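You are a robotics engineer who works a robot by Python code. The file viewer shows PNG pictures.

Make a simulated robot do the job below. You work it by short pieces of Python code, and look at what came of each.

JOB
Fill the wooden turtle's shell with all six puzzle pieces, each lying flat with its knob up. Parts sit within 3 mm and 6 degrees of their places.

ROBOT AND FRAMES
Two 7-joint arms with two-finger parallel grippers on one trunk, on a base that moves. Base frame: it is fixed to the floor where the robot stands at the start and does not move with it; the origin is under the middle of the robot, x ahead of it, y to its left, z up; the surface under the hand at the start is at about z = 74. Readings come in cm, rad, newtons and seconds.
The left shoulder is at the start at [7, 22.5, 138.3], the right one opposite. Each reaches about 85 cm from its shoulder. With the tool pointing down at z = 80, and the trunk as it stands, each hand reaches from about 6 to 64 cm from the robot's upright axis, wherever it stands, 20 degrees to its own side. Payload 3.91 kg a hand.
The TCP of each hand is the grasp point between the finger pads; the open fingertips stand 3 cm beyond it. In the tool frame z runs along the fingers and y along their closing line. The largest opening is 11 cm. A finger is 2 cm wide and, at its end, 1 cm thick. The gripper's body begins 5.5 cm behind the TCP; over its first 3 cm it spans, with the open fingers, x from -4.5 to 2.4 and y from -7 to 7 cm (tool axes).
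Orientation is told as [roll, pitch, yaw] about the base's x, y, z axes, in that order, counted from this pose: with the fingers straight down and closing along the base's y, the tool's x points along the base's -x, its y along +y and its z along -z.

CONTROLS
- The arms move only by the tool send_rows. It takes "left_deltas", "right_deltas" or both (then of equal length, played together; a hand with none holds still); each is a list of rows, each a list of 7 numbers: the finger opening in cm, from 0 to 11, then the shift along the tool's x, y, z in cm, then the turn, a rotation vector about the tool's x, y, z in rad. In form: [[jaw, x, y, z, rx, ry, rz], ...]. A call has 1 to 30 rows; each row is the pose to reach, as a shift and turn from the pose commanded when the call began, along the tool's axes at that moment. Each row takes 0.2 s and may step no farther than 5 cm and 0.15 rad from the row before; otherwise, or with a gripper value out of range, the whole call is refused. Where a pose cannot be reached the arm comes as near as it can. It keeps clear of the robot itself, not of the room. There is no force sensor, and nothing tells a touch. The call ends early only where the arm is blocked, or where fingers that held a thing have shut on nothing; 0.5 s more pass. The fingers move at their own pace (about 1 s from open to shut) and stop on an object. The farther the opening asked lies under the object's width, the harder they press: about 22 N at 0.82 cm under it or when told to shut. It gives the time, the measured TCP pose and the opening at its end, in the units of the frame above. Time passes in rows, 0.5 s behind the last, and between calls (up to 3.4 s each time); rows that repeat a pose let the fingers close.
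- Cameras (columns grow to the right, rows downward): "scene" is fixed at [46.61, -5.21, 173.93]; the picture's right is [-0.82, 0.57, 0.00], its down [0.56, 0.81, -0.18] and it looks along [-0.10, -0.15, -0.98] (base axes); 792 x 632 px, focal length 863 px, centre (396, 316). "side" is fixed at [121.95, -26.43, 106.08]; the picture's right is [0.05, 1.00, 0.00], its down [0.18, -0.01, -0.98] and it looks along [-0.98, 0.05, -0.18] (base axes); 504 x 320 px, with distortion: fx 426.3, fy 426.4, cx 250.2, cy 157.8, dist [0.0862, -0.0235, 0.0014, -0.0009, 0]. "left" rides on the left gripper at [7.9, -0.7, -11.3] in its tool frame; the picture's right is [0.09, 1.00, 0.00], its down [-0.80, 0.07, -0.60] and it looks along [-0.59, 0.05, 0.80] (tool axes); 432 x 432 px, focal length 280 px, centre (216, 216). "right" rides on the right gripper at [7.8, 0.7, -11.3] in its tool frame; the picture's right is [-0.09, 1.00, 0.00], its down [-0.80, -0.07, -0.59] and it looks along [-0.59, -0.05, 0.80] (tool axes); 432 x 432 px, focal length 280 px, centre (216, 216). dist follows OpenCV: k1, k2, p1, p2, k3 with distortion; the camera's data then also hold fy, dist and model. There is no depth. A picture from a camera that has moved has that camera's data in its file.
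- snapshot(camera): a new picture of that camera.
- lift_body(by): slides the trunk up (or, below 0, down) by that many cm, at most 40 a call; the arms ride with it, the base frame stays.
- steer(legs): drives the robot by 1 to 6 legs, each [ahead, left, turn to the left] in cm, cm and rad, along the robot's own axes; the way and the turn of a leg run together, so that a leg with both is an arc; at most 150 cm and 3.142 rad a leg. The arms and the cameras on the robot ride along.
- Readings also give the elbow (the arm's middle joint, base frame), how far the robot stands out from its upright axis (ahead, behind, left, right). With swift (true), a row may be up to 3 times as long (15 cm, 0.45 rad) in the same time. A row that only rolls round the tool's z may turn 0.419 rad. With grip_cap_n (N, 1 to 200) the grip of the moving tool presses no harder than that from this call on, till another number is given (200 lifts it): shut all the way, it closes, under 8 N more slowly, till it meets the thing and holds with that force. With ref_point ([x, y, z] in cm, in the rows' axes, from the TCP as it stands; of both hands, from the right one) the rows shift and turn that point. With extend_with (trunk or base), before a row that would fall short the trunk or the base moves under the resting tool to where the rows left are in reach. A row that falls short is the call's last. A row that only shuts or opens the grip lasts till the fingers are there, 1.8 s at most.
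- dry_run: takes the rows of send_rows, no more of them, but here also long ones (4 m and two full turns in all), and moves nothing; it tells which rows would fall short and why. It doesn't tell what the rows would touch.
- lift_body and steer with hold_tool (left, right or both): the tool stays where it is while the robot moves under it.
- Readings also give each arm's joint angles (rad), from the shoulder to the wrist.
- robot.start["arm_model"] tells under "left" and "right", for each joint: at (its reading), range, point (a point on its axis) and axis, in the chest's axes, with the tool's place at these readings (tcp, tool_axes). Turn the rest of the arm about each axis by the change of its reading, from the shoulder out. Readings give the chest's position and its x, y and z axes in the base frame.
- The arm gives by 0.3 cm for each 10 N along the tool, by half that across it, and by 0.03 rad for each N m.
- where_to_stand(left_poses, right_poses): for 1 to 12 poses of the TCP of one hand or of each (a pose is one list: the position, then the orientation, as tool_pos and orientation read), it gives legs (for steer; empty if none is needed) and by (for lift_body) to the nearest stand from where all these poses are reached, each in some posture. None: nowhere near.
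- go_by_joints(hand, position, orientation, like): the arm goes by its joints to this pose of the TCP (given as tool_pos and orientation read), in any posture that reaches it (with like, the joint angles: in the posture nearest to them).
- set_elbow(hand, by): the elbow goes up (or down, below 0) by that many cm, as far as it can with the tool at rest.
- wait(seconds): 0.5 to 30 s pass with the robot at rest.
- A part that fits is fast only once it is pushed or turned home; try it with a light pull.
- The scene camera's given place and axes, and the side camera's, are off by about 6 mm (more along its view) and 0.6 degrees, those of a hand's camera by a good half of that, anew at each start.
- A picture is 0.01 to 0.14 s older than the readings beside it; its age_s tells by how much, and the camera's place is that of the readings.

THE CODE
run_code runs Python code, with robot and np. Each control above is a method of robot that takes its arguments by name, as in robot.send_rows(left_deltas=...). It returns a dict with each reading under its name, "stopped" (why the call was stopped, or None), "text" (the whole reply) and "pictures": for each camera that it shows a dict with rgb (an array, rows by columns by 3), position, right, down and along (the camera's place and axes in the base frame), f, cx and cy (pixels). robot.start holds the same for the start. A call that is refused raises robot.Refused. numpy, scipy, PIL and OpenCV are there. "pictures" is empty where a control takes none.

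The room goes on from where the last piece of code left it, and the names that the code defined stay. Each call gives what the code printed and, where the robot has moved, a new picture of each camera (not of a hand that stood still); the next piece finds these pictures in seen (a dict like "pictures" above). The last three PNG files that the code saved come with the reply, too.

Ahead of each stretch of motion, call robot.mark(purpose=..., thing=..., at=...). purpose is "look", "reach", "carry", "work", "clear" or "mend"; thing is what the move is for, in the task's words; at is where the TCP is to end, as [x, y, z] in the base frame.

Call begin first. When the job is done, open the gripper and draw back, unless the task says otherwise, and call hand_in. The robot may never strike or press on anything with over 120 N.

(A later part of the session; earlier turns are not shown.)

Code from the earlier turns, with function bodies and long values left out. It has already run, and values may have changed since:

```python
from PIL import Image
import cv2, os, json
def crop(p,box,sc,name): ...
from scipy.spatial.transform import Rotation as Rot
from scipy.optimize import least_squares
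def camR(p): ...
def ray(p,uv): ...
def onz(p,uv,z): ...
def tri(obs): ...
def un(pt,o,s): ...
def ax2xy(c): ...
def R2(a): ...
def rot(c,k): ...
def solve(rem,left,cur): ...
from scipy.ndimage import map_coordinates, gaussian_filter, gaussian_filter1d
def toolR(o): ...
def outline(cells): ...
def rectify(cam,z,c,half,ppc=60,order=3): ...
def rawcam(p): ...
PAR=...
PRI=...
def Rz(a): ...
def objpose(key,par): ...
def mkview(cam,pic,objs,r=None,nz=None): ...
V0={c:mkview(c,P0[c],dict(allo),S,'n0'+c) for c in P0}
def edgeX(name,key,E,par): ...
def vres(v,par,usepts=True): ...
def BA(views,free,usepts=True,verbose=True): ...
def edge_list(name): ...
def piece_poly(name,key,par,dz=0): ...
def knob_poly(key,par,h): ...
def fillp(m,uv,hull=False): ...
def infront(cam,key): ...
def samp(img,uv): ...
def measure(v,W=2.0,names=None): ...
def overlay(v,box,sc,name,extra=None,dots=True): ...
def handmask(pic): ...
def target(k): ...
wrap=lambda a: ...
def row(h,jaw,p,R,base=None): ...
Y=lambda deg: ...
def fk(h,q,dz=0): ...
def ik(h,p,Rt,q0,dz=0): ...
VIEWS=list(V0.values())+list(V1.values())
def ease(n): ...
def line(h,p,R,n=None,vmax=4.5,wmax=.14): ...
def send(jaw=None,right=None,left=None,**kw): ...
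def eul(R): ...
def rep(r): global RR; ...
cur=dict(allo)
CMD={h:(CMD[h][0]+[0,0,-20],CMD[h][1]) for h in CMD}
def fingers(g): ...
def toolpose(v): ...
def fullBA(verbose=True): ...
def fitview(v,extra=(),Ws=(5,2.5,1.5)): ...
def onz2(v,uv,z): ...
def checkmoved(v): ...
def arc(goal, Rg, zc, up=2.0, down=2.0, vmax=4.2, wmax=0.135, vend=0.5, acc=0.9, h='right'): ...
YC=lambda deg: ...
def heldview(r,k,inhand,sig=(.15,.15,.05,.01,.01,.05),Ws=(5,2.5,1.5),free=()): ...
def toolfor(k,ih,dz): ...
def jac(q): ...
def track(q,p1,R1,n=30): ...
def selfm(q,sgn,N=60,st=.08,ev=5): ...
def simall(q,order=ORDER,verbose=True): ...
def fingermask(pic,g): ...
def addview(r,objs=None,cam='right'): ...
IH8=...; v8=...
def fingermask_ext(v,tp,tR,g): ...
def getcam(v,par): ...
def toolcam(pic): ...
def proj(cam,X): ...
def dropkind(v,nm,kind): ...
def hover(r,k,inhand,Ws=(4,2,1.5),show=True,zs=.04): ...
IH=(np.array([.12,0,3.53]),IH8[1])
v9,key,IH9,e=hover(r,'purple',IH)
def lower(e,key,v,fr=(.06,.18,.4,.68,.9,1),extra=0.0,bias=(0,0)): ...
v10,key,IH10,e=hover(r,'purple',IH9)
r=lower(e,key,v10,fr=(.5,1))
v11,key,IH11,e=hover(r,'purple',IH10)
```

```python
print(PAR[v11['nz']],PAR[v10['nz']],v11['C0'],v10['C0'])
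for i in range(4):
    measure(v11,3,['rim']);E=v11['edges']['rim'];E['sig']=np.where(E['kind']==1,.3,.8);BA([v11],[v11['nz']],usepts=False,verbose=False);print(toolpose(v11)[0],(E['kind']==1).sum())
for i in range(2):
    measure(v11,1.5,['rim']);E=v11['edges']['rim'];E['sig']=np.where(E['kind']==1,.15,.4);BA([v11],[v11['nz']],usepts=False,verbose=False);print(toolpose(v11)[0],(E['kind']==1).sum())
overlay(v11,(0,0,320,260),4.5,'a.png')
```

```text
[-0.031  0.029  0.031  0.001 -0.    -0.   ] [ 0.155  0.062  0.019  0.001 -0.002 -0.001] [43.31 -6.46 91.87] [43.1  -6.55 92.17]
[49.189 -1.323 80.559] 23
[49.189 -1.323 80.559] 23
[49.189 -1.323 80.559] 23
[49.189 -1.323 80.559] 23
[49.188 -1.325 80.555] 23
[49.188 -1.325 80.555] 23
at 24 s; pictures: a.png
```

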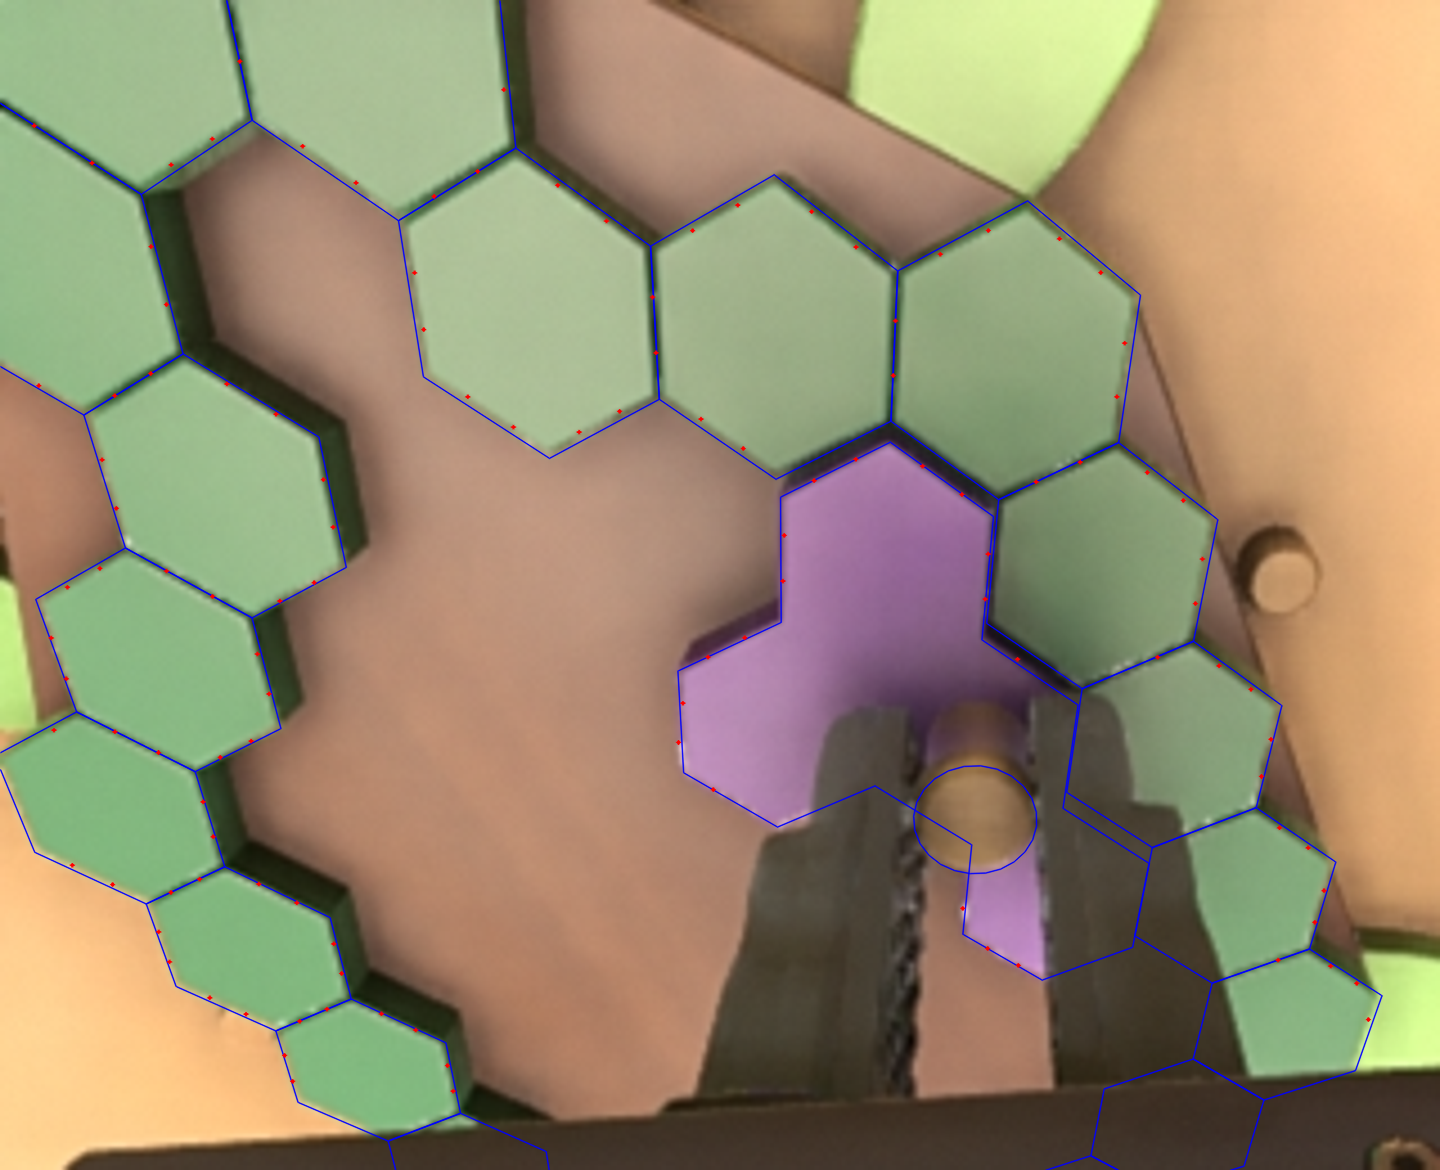

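```python
def shift(a,b,box,p0=(0,0)):
    x0,y0,x1,y1=box;uu,vv=np.meshgrid(np.arange(x0,x1)+.5,np.arange(y0,y1)+.5);uv=np.stack([uu,vv],-1)
    A=samp(gaussian_filter(a,(.7,.7,0)),uv);Bb=gaussian_filter(b,(.7,.7,0))
    s=least_squares(lambda x:(samp(Bb,uv+x[:2])*x[2]+x[3]-A).ravel(),[p0[0]+.01,p0[1]+.01,1,0],loss='soft_l1',f_scale=4,x_scale=[1,1,.1,10]);return s.x[:2]
sv=[VIEWS[[id(x) for x in VIEWS].index(id(v))+1] for v in(v9,v10,v11)]
print('side piece',shift(sv[1]['img'],sv[2]['img'],(352,243,393,255),(0,1)),shift(sv[1]['img'],sv[0]['img'],(352,243,393,255),(0,-5.5)))
print('side rim',shift(sv[1]['img'],sv[2]['img'],(330,258,440,280)),shift(V0['side']['img'],sv[2]['img'],(330,258,440,280)))
print('hand piece',shift(v10['img'],v11['img'],(148,125,182,165)),shift(v10['img'],v11['img'],(208,186,230,218)),shift(v9['img'],v10['img'],(208,186,230,218)))
print('hand body',shift(v10['img'],v11['img'],(95,260,125,285)))
print('hand rim',shift(v10['img'],v11['img'],(135,35,235,95)),'peg',shift(v10['img'],v11['img'],(272,112,298,140)))
print([proj(getcam(s,PAR),objpose(s['objs']['purple'],PAR)[0]) for s in sv])
ims=[np.array(Image.fromarray(s['pic']['rgb']).crop((335,225,405,262)).resize((70*12,37*12),Image.BICUBIC)) for s in sv]
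for im,s in zip(ims,sv):
    for dz in(0,-1): cv2.polylines(im,[np.round(((proj(getcam(s,PAR),piece_poly('purple',s['objs']['purple'],PAR,dz))-[335,225])*12-.5)*16).astype(np.int32)],True,(0,255,255),1,cv2.LINE_AA,4)
Image.fromarray(np.vstack(ims)).save('a.png')
```

```text
side piece [0.254 0.801] [-0.925 -5.078]
side rim [ 0.029 -0.022] [0.05  0.035]
hand piece [-0.122 -0.078] [ 0.039 -0.108] [0.118 0.406]
hand body [ 0.04  -0.029]
hand rim [-0.289 -1.333] peg [1.215 0.597]
[array([369.391, 234.272]), array([369.762, 239.843]), array([370.034, 241.418])]
at 24 s; pictures: a.png
```

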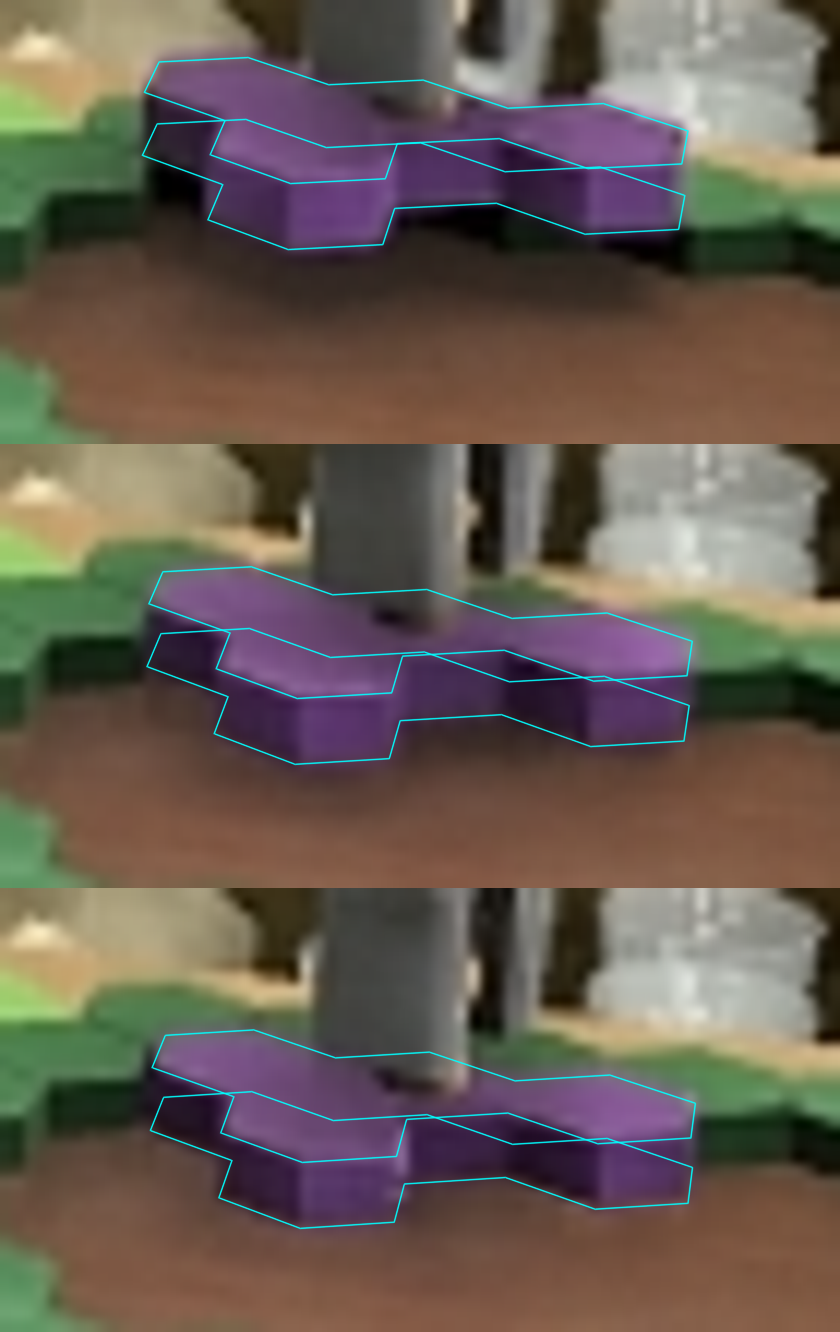

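```python
_measure=measure
def measure(v,W=2.0,names=None):
    _measure(v,W,names)
    E=v['edges'].get('rim')
    if E and v['cam']!='side' and (not names or 'rim' in names): E['sig']=np.where(E['kind']==1,.2,.4)
e2=e.copy();e2[2]=0
r=lower(e2,key,v11,fr=(1,))
v12,key,IH12,e=hover(r,'purple',IH11)
```

```text
t 24.5 stopped None pos [48.98, -1.34, 80.62] [-0.003, 0.002, 0.808] gap 1.34 err [-0.06   0.037  0.051 -0.004 -0.001  0.001] 
   q [1.634, 0.555, -2.023, 1.689, -1.15, 0.0, 2.152] chest [0.62, 0.1, 118.11]
hpurple24 [49.0458, -1.4798, 77.0732, 0.0024, 0.0043, -1.9788] +- [0.011, 0.008, 0.02, 0.005, 0.005, 0.004]
med res [('right', 118, 0.55), ('side', 22, 0.31)]
tool [49.123 -1.37  80.534] [-0.005  0.001  0.81 ] err vs cmd [ 0.083  0.007 -0.035] [-0.004 -0.002  0.003]
in hand [ 0.128 -0.004  3.461] change [ 0.013 -0.012 -0.01 ] [-0.001  0.002 -0.001] {'rim': 101, 'purple': 17}
PIECE-TARGET [ 0.01   0.014 -0.031  0.005]
at 25 s; pictures: scene, side, a.png, b.png
```

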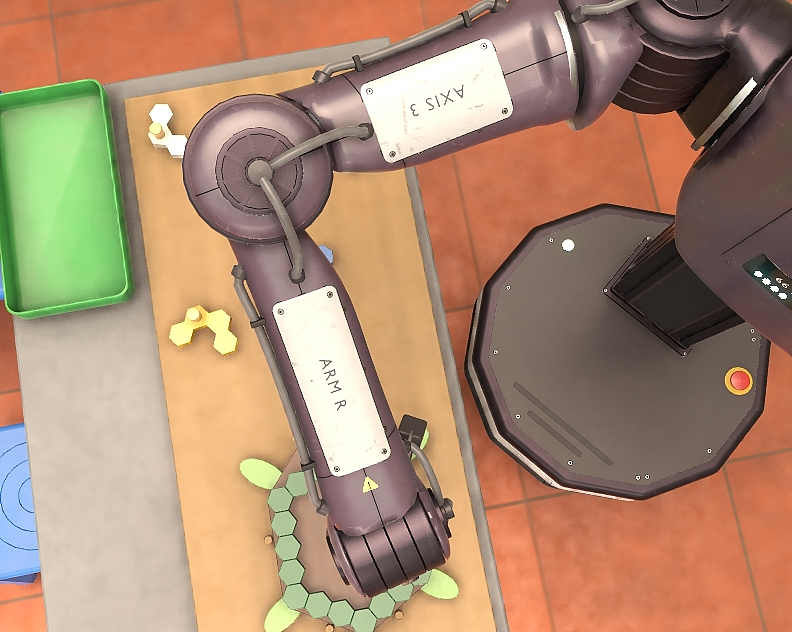

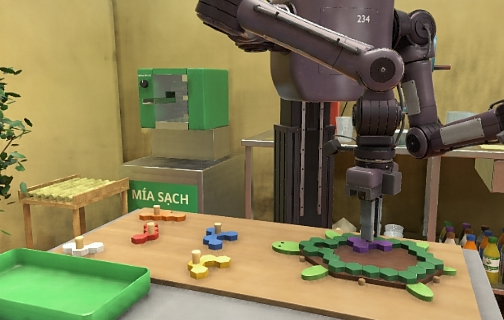

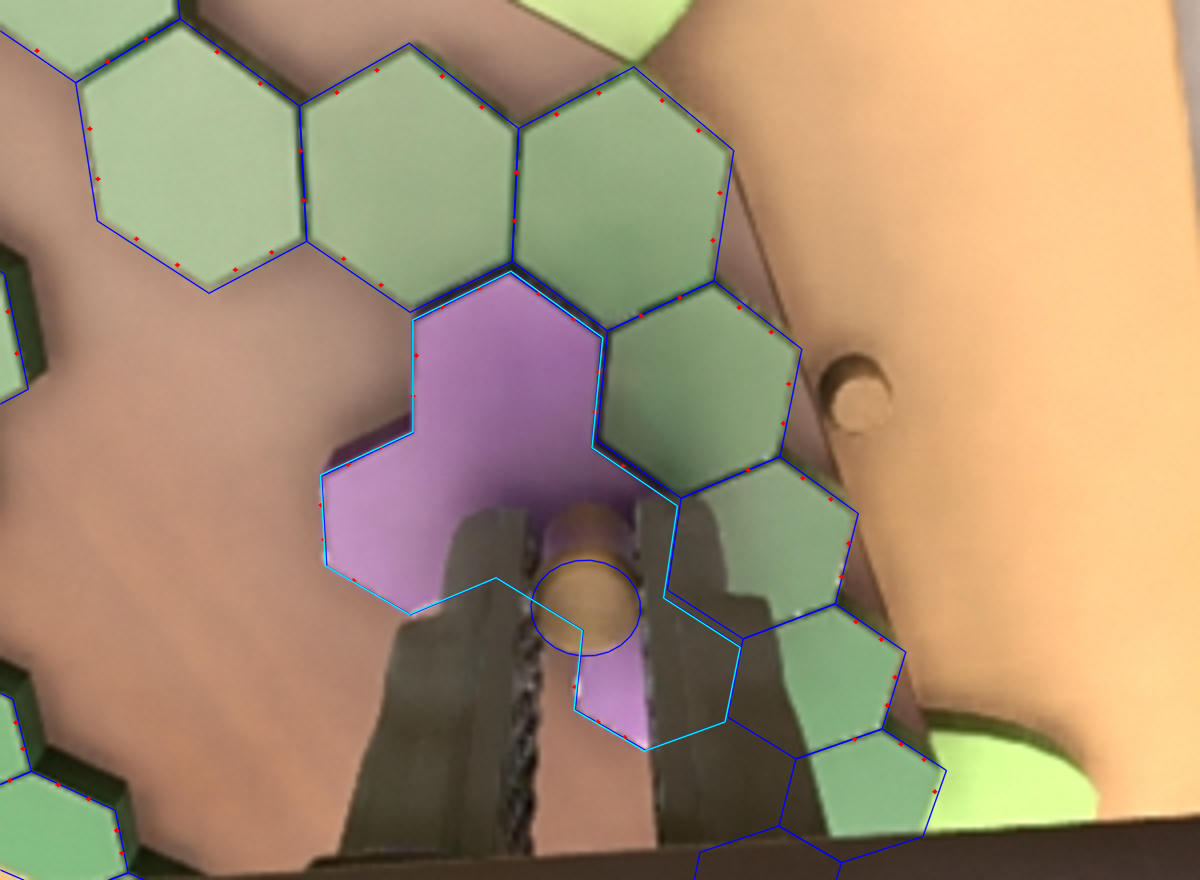

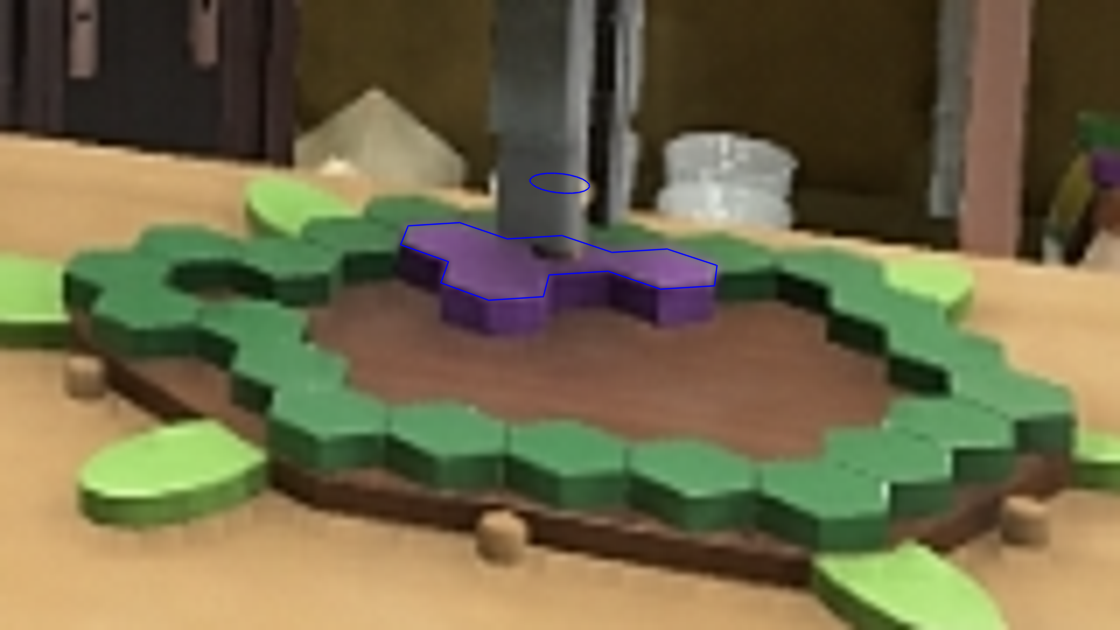

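```python
def release(k):
    robot.mark(purpose='clear',thing=k+' puzzle piece',at=(CMD['right'][0]+[0,0,3]).tolist())
    r=send(3.2,right=[CMD['right']])
    cur[k]=k+'_in';PAR[k+'_in']=target(k)
    v=addview(r);vs=addview(r,cam='side')
    for W in(5,2,1.5): measure(v,W,['rim']);BA([v],[v['nz']],usepts=False,verbose=False)
    vs['mask']=fingermask_ext(vs,*toolpose(v),3.2)
    for W in(3,1.5): measure(v,W,[k]);dropkind(v,k,2);BA([v],[k+'_in'],usepts=False,verbose=False)
    print('released: off target',PAR[k+'_in']-target(k))
    overlay(v,(70,30,370,250),4,'b.png');return v
def goarc(goal,yaw,jaw,zc,up,down,Rg=None):
    path=arc(goal,Y(yaw) if Rg is None else Rg,zc,up=up,down=down)
    dr=robot.dry_run(right_deltas=[row('right',jaw,p,R) for p,R in path])['text'];print(len(path),dr)
    assert dr.startswith('every')
    return send(jaw,right=path)
def approach(k,yaw):
    goal=np.r_[PAR[cur[k]][:2],PAR['zp'][0]+3.5]
    robot.mark(purpose='reach',thing=k+' puzzle piece',at=goal.tolist())
    r=goarc(goal+[0,0,3],yaw,3.2,86,2.3,.3)
    v=addview(r);tp,tR=fitview(v);print('knob in tool',tR.T@(objpose(cur[k],PAR)[0]-tp),{n:len(e['u']) for n,e in v['edges'].items()})
    overlay(v,(0,0,432,260),3,'a.png');return r,v
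def scenecheck(r,name='c.png'):
    v=addview(r,{k:cur[k] for k in cur if cur[k].endswith('_in') or k=='rim'},cam='scene');VIEWS.pop()
    old={k:PAR[k].copy() for k in v['objs'].values()}
    for W in(2,1.2): measure(v,W);BA([v],list(old),usepts=False,verbose=False)
    print('scene: turtle moved',PAR['T']-old['T'])
    for k in v['objs']:
        if k!='rim': print('  ',k,PAR[k+'_in']-target(k))
    overlay(v,(255,405,445,632),5,name,dots=False);PAR.update(old);return v
v=release('purple')
if abs(PAR['purple_in']-target('purple'))[:2].max()<.08:
    r,va=approach('orange',12.8)
    scenecheck(r);
```

```text
t 25.3 stopped None pos [49.02, -1.33, 80.43] [-0.001, 0.004, 0.808] gap 3.21 err [-0.02   0.047 -0.139 -0.004  0.002  0.001] 
   q [1.63, 0.555, -2.025, 1.689, -1.148, -0.002, 2.152] chest [0.61, 0.1, 118.11]
released: off target [0.    0.011 0.008]
18 every row is in reach
t 30.0 stopped None pos [28.01, -42.64, 82.69] [0.0, 0.005, 0.224] gap 3.21 err [ 0.05   0.289  0.007 -0.001  0.005  0.001] 
   q [1.274, 2.243, -1.812, 2.217, -1.08, -0.129, 1.536] chest [0.23, -0.14, 118.12]
n37 [-0.0104, -0.0943, -0.0109, -0.0005, -0.0004, 0.0002] +- [0.014, 0.013, 0.026, 0.002, 0.002, 0.001]
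med res [('right', 52, 0.44)]
tool [ 28.092 -42.851  82.52 ] [-0.001  0.005  0.225] err vs cmd [ 0.133  0.078 -0.163] [-0.002  0.004  0.002]
knob in tool [ 0.117 -0.041  6.338] {'red': 7, 'orange': 45}
scene: turtle moved [-0.004  0.003 -0.   ]
   purple [-0.019  0.031  0.005]
at 30 s; pictures: scene, right, side, b.png, a.png, c.png
```

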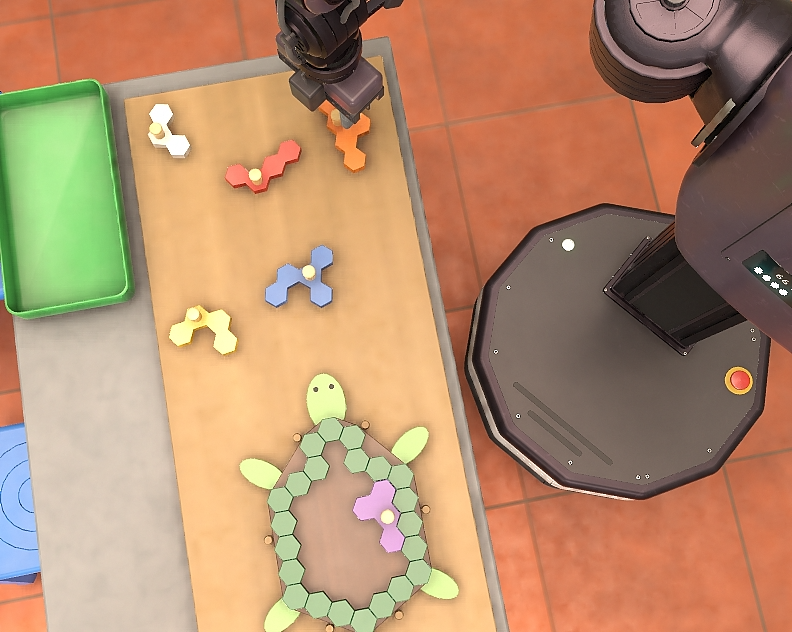

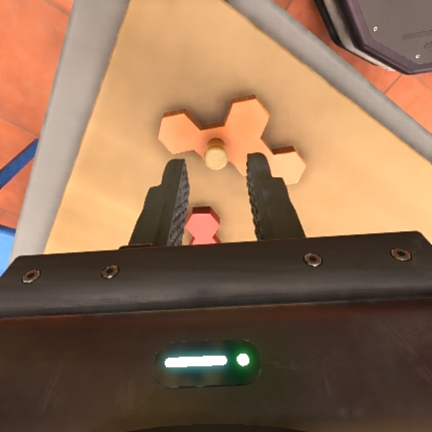

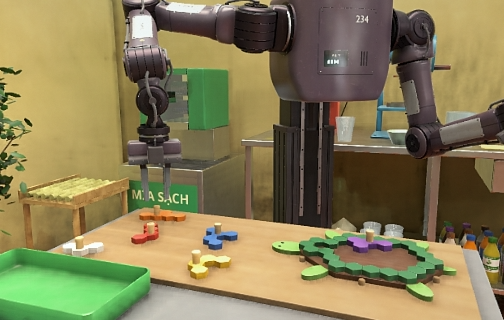

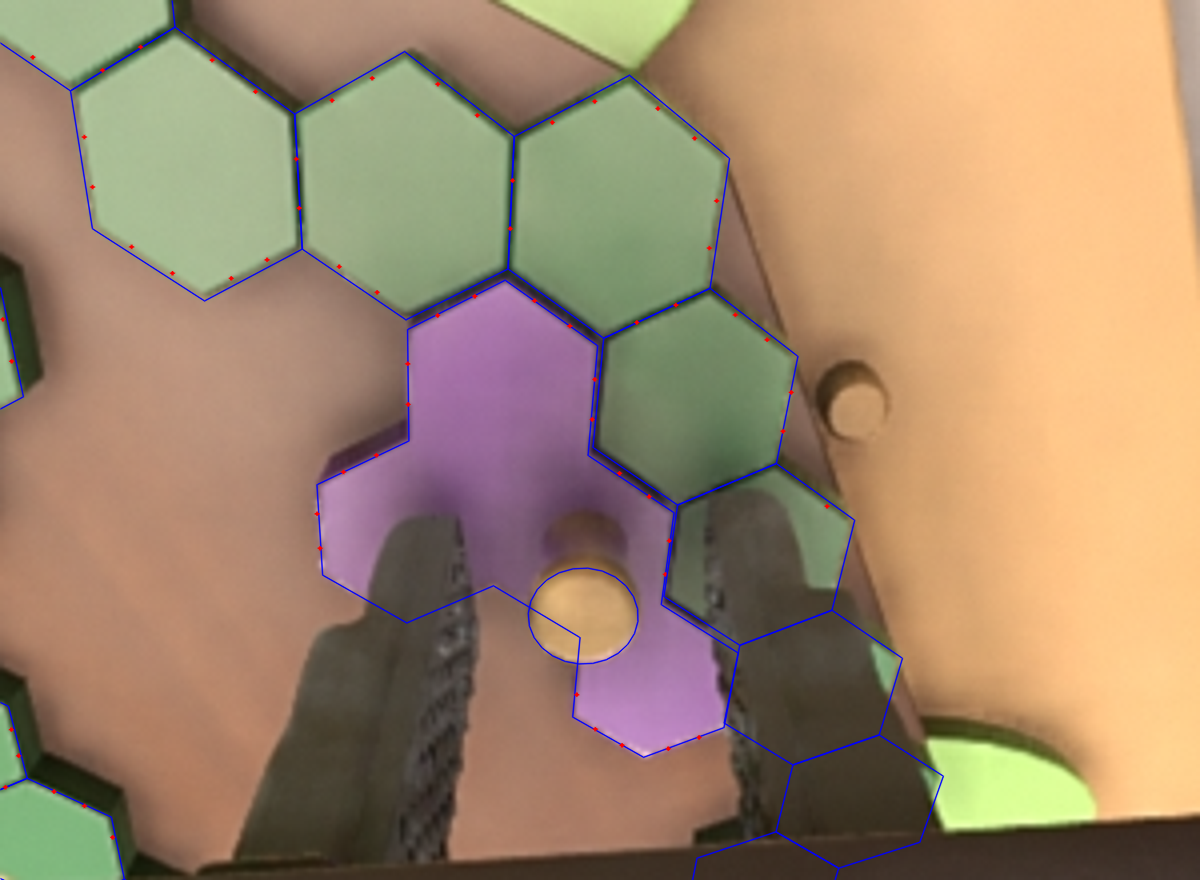

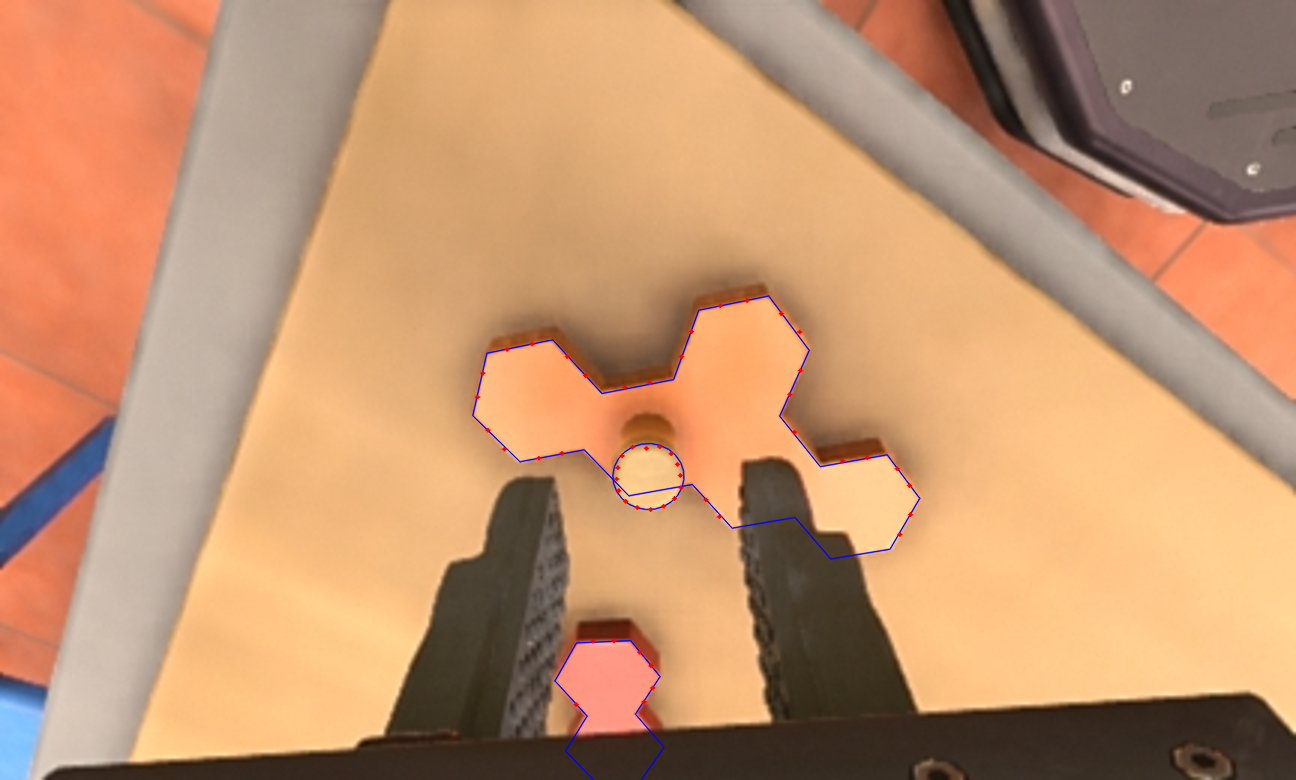

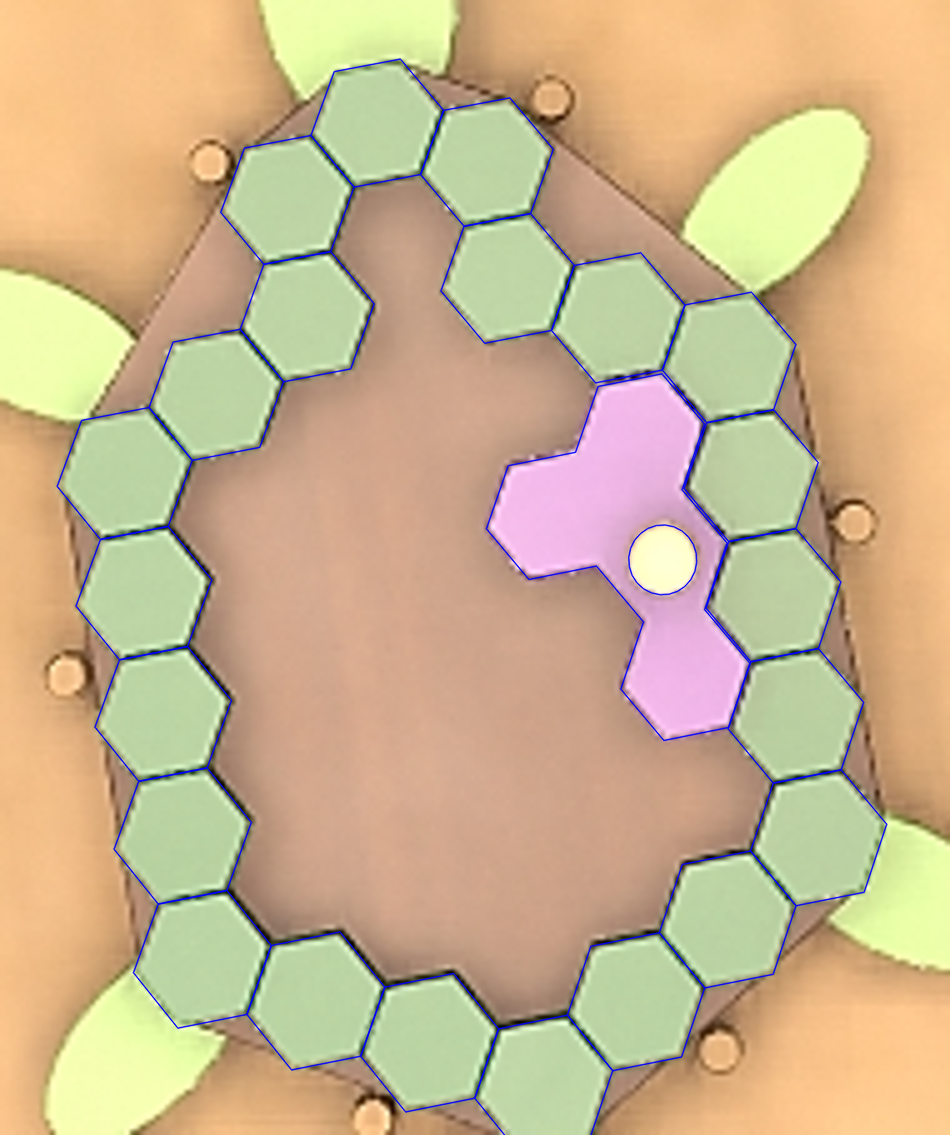

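```python
vsA=addview(r,{'purple':'purple_in','rim':'T','yellow':'yellow','blue':'blue'},cam='side');measure(vsA,1.5)
vcA=addview(r,{'purple':'purple_in','rim':'T','yellow':'yellow','blue':'blue'},cam='scene');measure(vcA,1.5)
BA([vsA,vcA],['zq','purple_in'],usepts=False);print(PAR['zq']-PAR['zr'],PAR['zq']-PAR['zp'],PAR['purple_in']-target('purple'))
def grasp(k,va):
    tp,tR=toolpose(va);p0,R0=CMD['right'];goal=np.r_[PAR[cur[k]][:2],PAR['zp'][0]+3.45]
    g=np.r_[(p0+goal-tp)[:2],goal[2]]
    r=send(3.2,right=[(np.r_[g[:2],p0[2]+f*(g[2]-p0[2])],R0) for f in(.2,.55,.85,1)])
    v=addview(r);tp,tR=fitview(v);t,R=objpose(cur[k],PAR);ih=(tR.T@(t-tp),tR.T@R)
    print('knob in tool',ih[0],{n:len(e['u']) for n,e in v['edges'].items()})
    overlay(v,(70,30,370,250),4,'a.png')
    ok=len(v['edges'].get(k,{'u':[]})['u'])>=20 and np.median(abs(vres(v,PAR,False)))<1.3 and abs(ih[0][:2]).max()<.3
    assert ok,'piece not where expected'
    r=send(0,right=[CMD['right']])
    v2=addview(r);key='h%s%d'%(k,len(VIEWS));v2['objs'][k]=key
    tp2,tR2=toolpose(v2);t=tp2+tR2@ih[0];R=tR2@ih[1];yaw=np.arctan2(R[1,0],R[0,0])
    PAR[key]=np.r_[t,Rot.from_matrix(R@Rz(-yaw)).as_rotvec()[:2],yaw];PRI[key]=(PAR[key].copy(),np.array([.2,.2,.02,.004,.004,.05]))
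    for W in(4,2,1.5): measure(v2,W,[k]);dropkind(v2,k,2);BA([v2],[key],usepts=False,verbose=False)
    t,R=objpose(key,PAR);ih2=(tR2.T@(t-tp2),tR2.T@R)
    print('in hand',ih2[0],'turned',Rot.from_matrix(ih2[1]@ih[1].T).as_rotvec())
    overlay(v2,(70,30,370,250),4,'b.png');VIEWS.pop()
    return r,ih2
r,IH=grasp('orange',va)
```

```text
zq [77.105] +- [0.021]
purple_in [49.0159, -1.4581, 4.3049] +- [0.01, 0.01, 0.005]
med res [('side', 309, 0.27), ('scene', 352, 0.49)]
[0.2] [0.922] [-0.02   0.035  0.006]
t 31.1 stopped None pos [27.78, -42.86, 79.63] [0.0, 0.005, 0.224] gap 3.21 err [-0.047  0.147 -0.003 -0.001  0.005  0.001] 
   q [1.293, 2.192, -1.932, 2.161, -0.988, -0.175, 1.501] chest [0.19, -0.09, 118.26]
n40 [0.1868, 0.049, 0.0947, -0.0008, -0.0001, 0.0004] +- [0.014, 0.009, 0.026, 0.002, 0.002, 0.001]
med res [('right', 35, 0.72)]
tool [ 27.894 -43.026  79.503] [-0.     0.005  0.226] err vs cmd [ 0.067 -0.019 -0.13 ] [-0.002  0.005  0.003]
knob in tool [-0.104  0.081  3.32 ] {'orange': 35}
t 31.9 stopped None pos [27.74, -43.05, 79.56] [0.0, 0.005, 0.224] gap 1.36 err [-0.087 -0.043 -0.073 -0.001  0.005  0.001] 
   q [1.292, 2.194, -1.93, 2.159, -0.99, -0.171, 1.499] chest [0.18, -0.09, 118.26]
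in hand [-0.15   0.005  3.315] turned [ 0.001 -0.    -0.001]
at 32 s; pictures: scene, right, side, a.png, b.png
```

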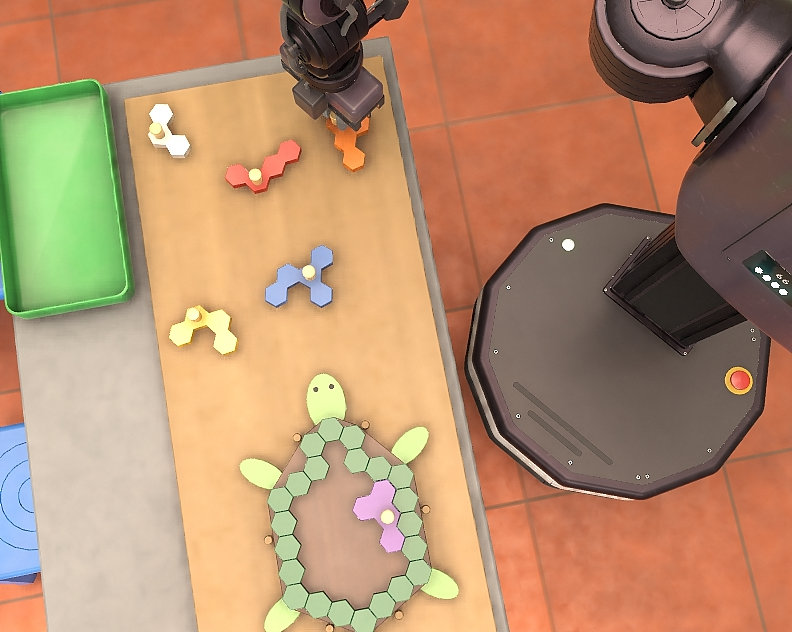

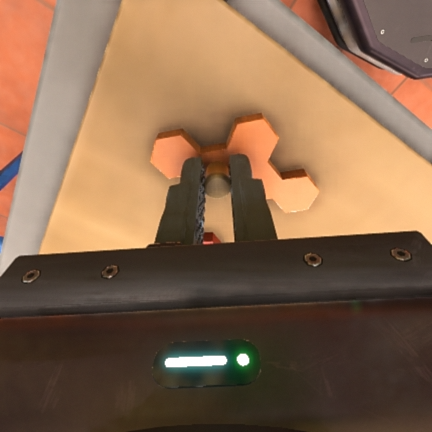

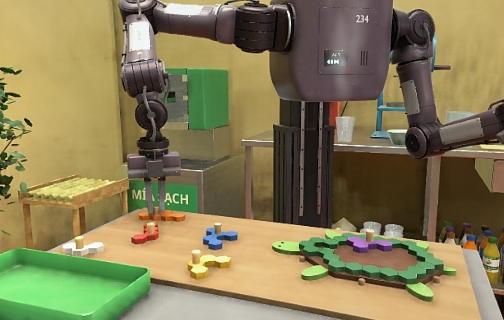

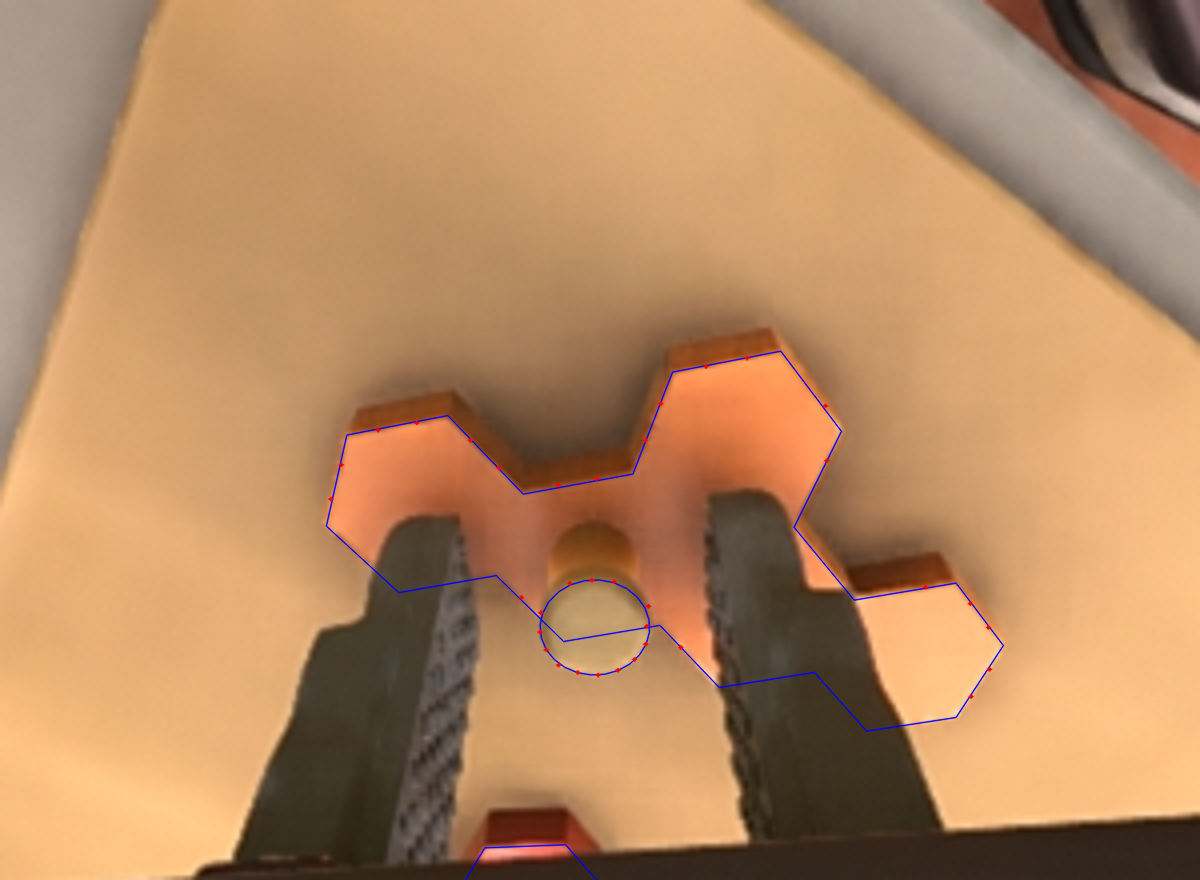

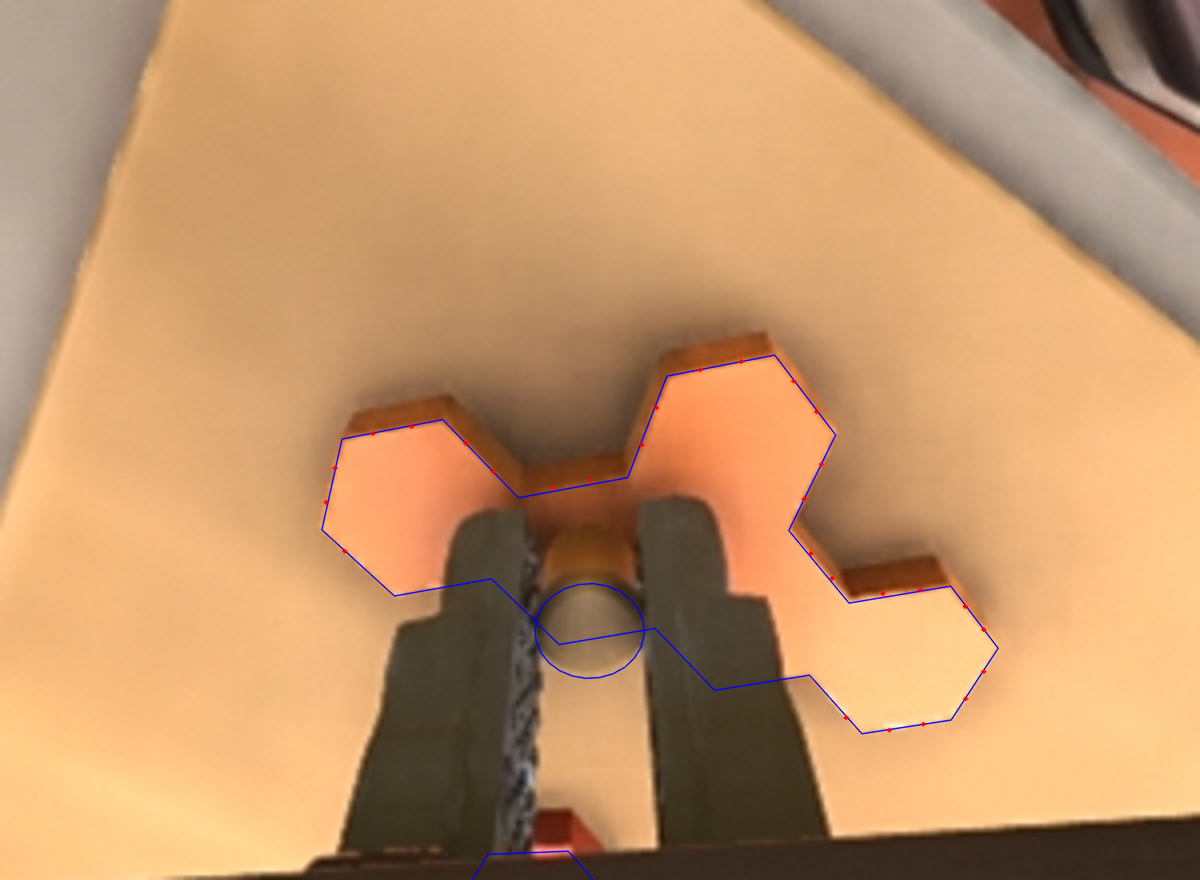

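```python
def carry(k,ih,off=(0.0,0.0)):
    gp,Rg=toolfor(k,ih,0);robot.mark(purpose='carry',thing=k+' puzzle piece',at=gp.tolist())
    yaw=np.degrees(eul(Rg)[2]);Rg=Y(yaw)
    g=np.r_[target(k)[:2]+off,PAR['zq'][0]+1.5]-Rg@ih[0];print(g,yaw)
    return goarc(g,yaw,0,86,3.0,1.8)
r=carry('orange',IH,(-.03,.05))
vh,key,IHh,e=hover(r,'orange',IH)
```

```text
[50.887 -8.004 81.92 ] 0.18736836535698975
17 every row is in reach
t 35.7 stopped None pos [50.83, -7.92, 81.91] [0.001, 0.006, 0.006] gap 1.36 err [-0.057  0.084 -0.01   0.001  0.006  0.003] 
   q [1.546, 0.787, -1.862, 1.723, -1.269, -0.061, 2.763] chest [0.48, 0.04, 118.4]
horange32 [51.0614, -8.0715, 78.59, -0.0009, -0.0023, -1.9801] +- [0.011, 0.007, 0.019, 0.004, 0.005, 0.002]
med res [('right', 116, 0.61), ('side', 13, 0.42)]
tool [50.936 -8.089 81.911] [0.001 0.002 0.008] err vs cmd [ 0.05  -0.086 -0.009] [0.001 0.002 0.005]
in hand [-0.133  0.013  3.321] change [0.016 0.008 0.005] [0.002 0.001 0.001] {'rim': 89, 'orange': 27}
PIECE-TARGET [-0.005 -0.024  1.485  0.004]
at 36 s; pictures: scene, right, side, a.png, b.png
```

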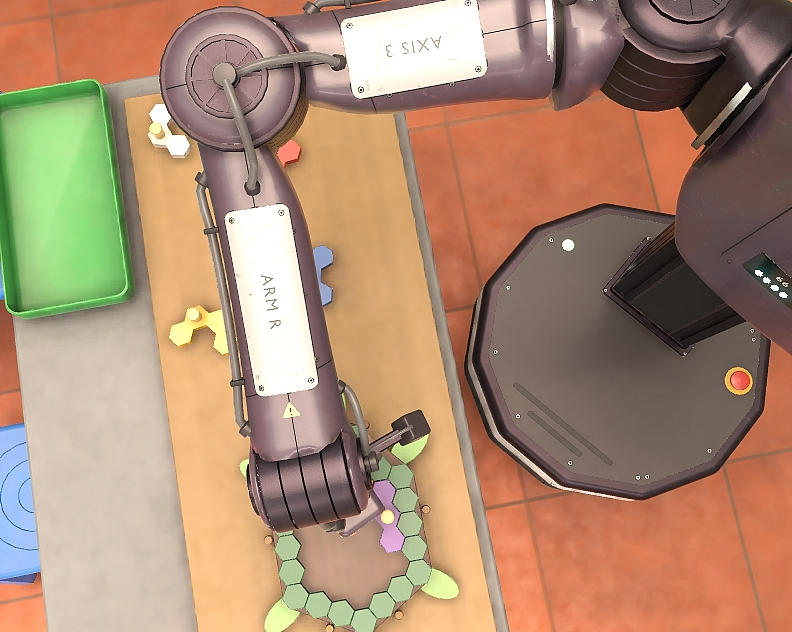

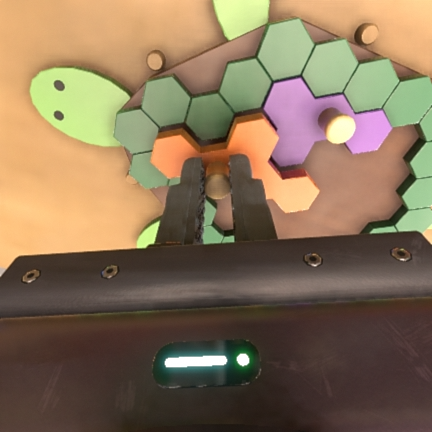

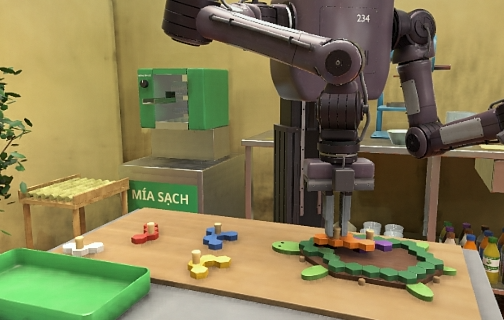

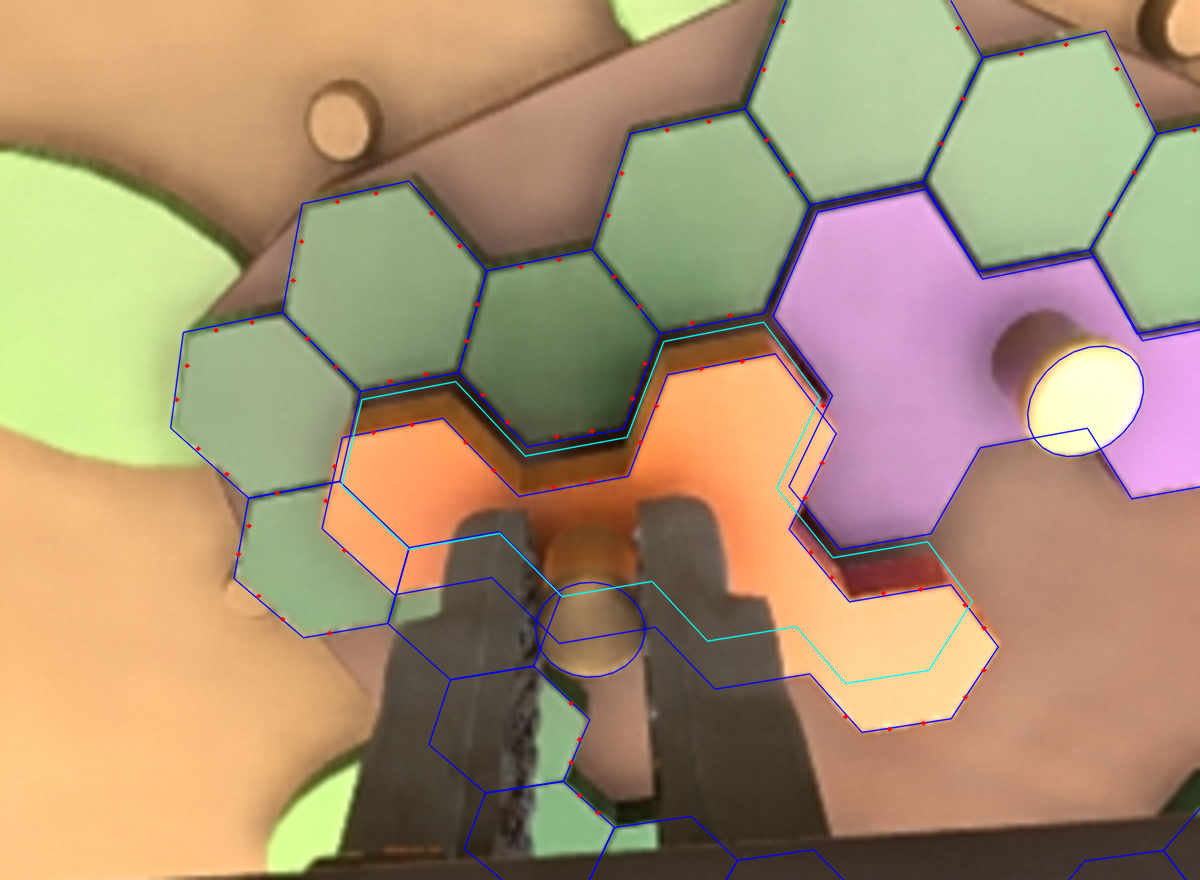

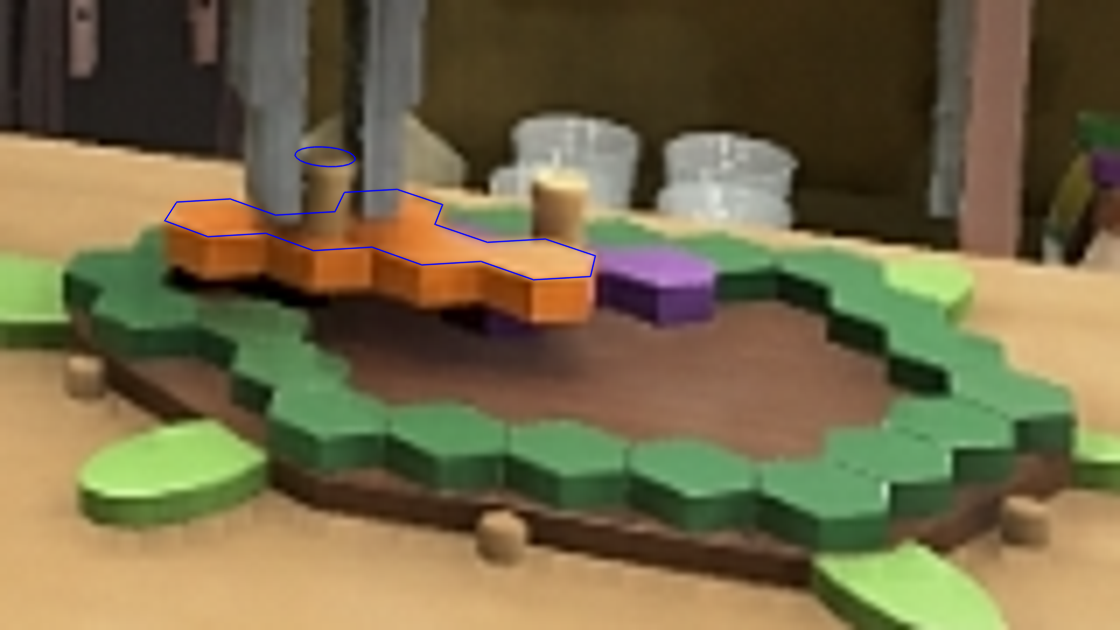

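```python
FR=(.12,.28,.45,.62,.8,.93,1)
r=lower(e,key,vh,fr=FR)
vh,key,IHh,e=hover(r,'orange',IHh)
```

```text
t 37.5 stopped None pos [50.9, -7.99, 80.62] [0.001, 0.005, -0.001] gap 1.36 err [ 0.009 -0.01   0.185  0.001  0.005 -0.   ] 
   q [1.517, 0.775, -1.869, 1.698, -1.241, -0.079, 2.758] chest [0.48, 0.04, 118.4]
horange34 [51.0577, -7.9952, 77.1037, 0.0005, -0.0011, -1.9882] +- [0.01, 0.006, 0.017, 0.004, 0.005, 0.002]
med res [('right', 90, 0.54), ('side', 24, 0.34)]
tool [50.93  -8.004 80.451] [-0.     0.004 -0.001] err vs cmd [ 0.038 -0.025  0.016] [-0.     0.004 -0.001]
in hand [-0.143  0.009  3.347] change [-0.009 -0.004  0.026] [-0.003 -0.001 -0.001] {'rim': 62, 'orange': 28}
PIECE-TARGET [-0.009  0.053 -0.001 -0.004]
at 37 s; pictures: scene, right, side, a.png, b.png
```

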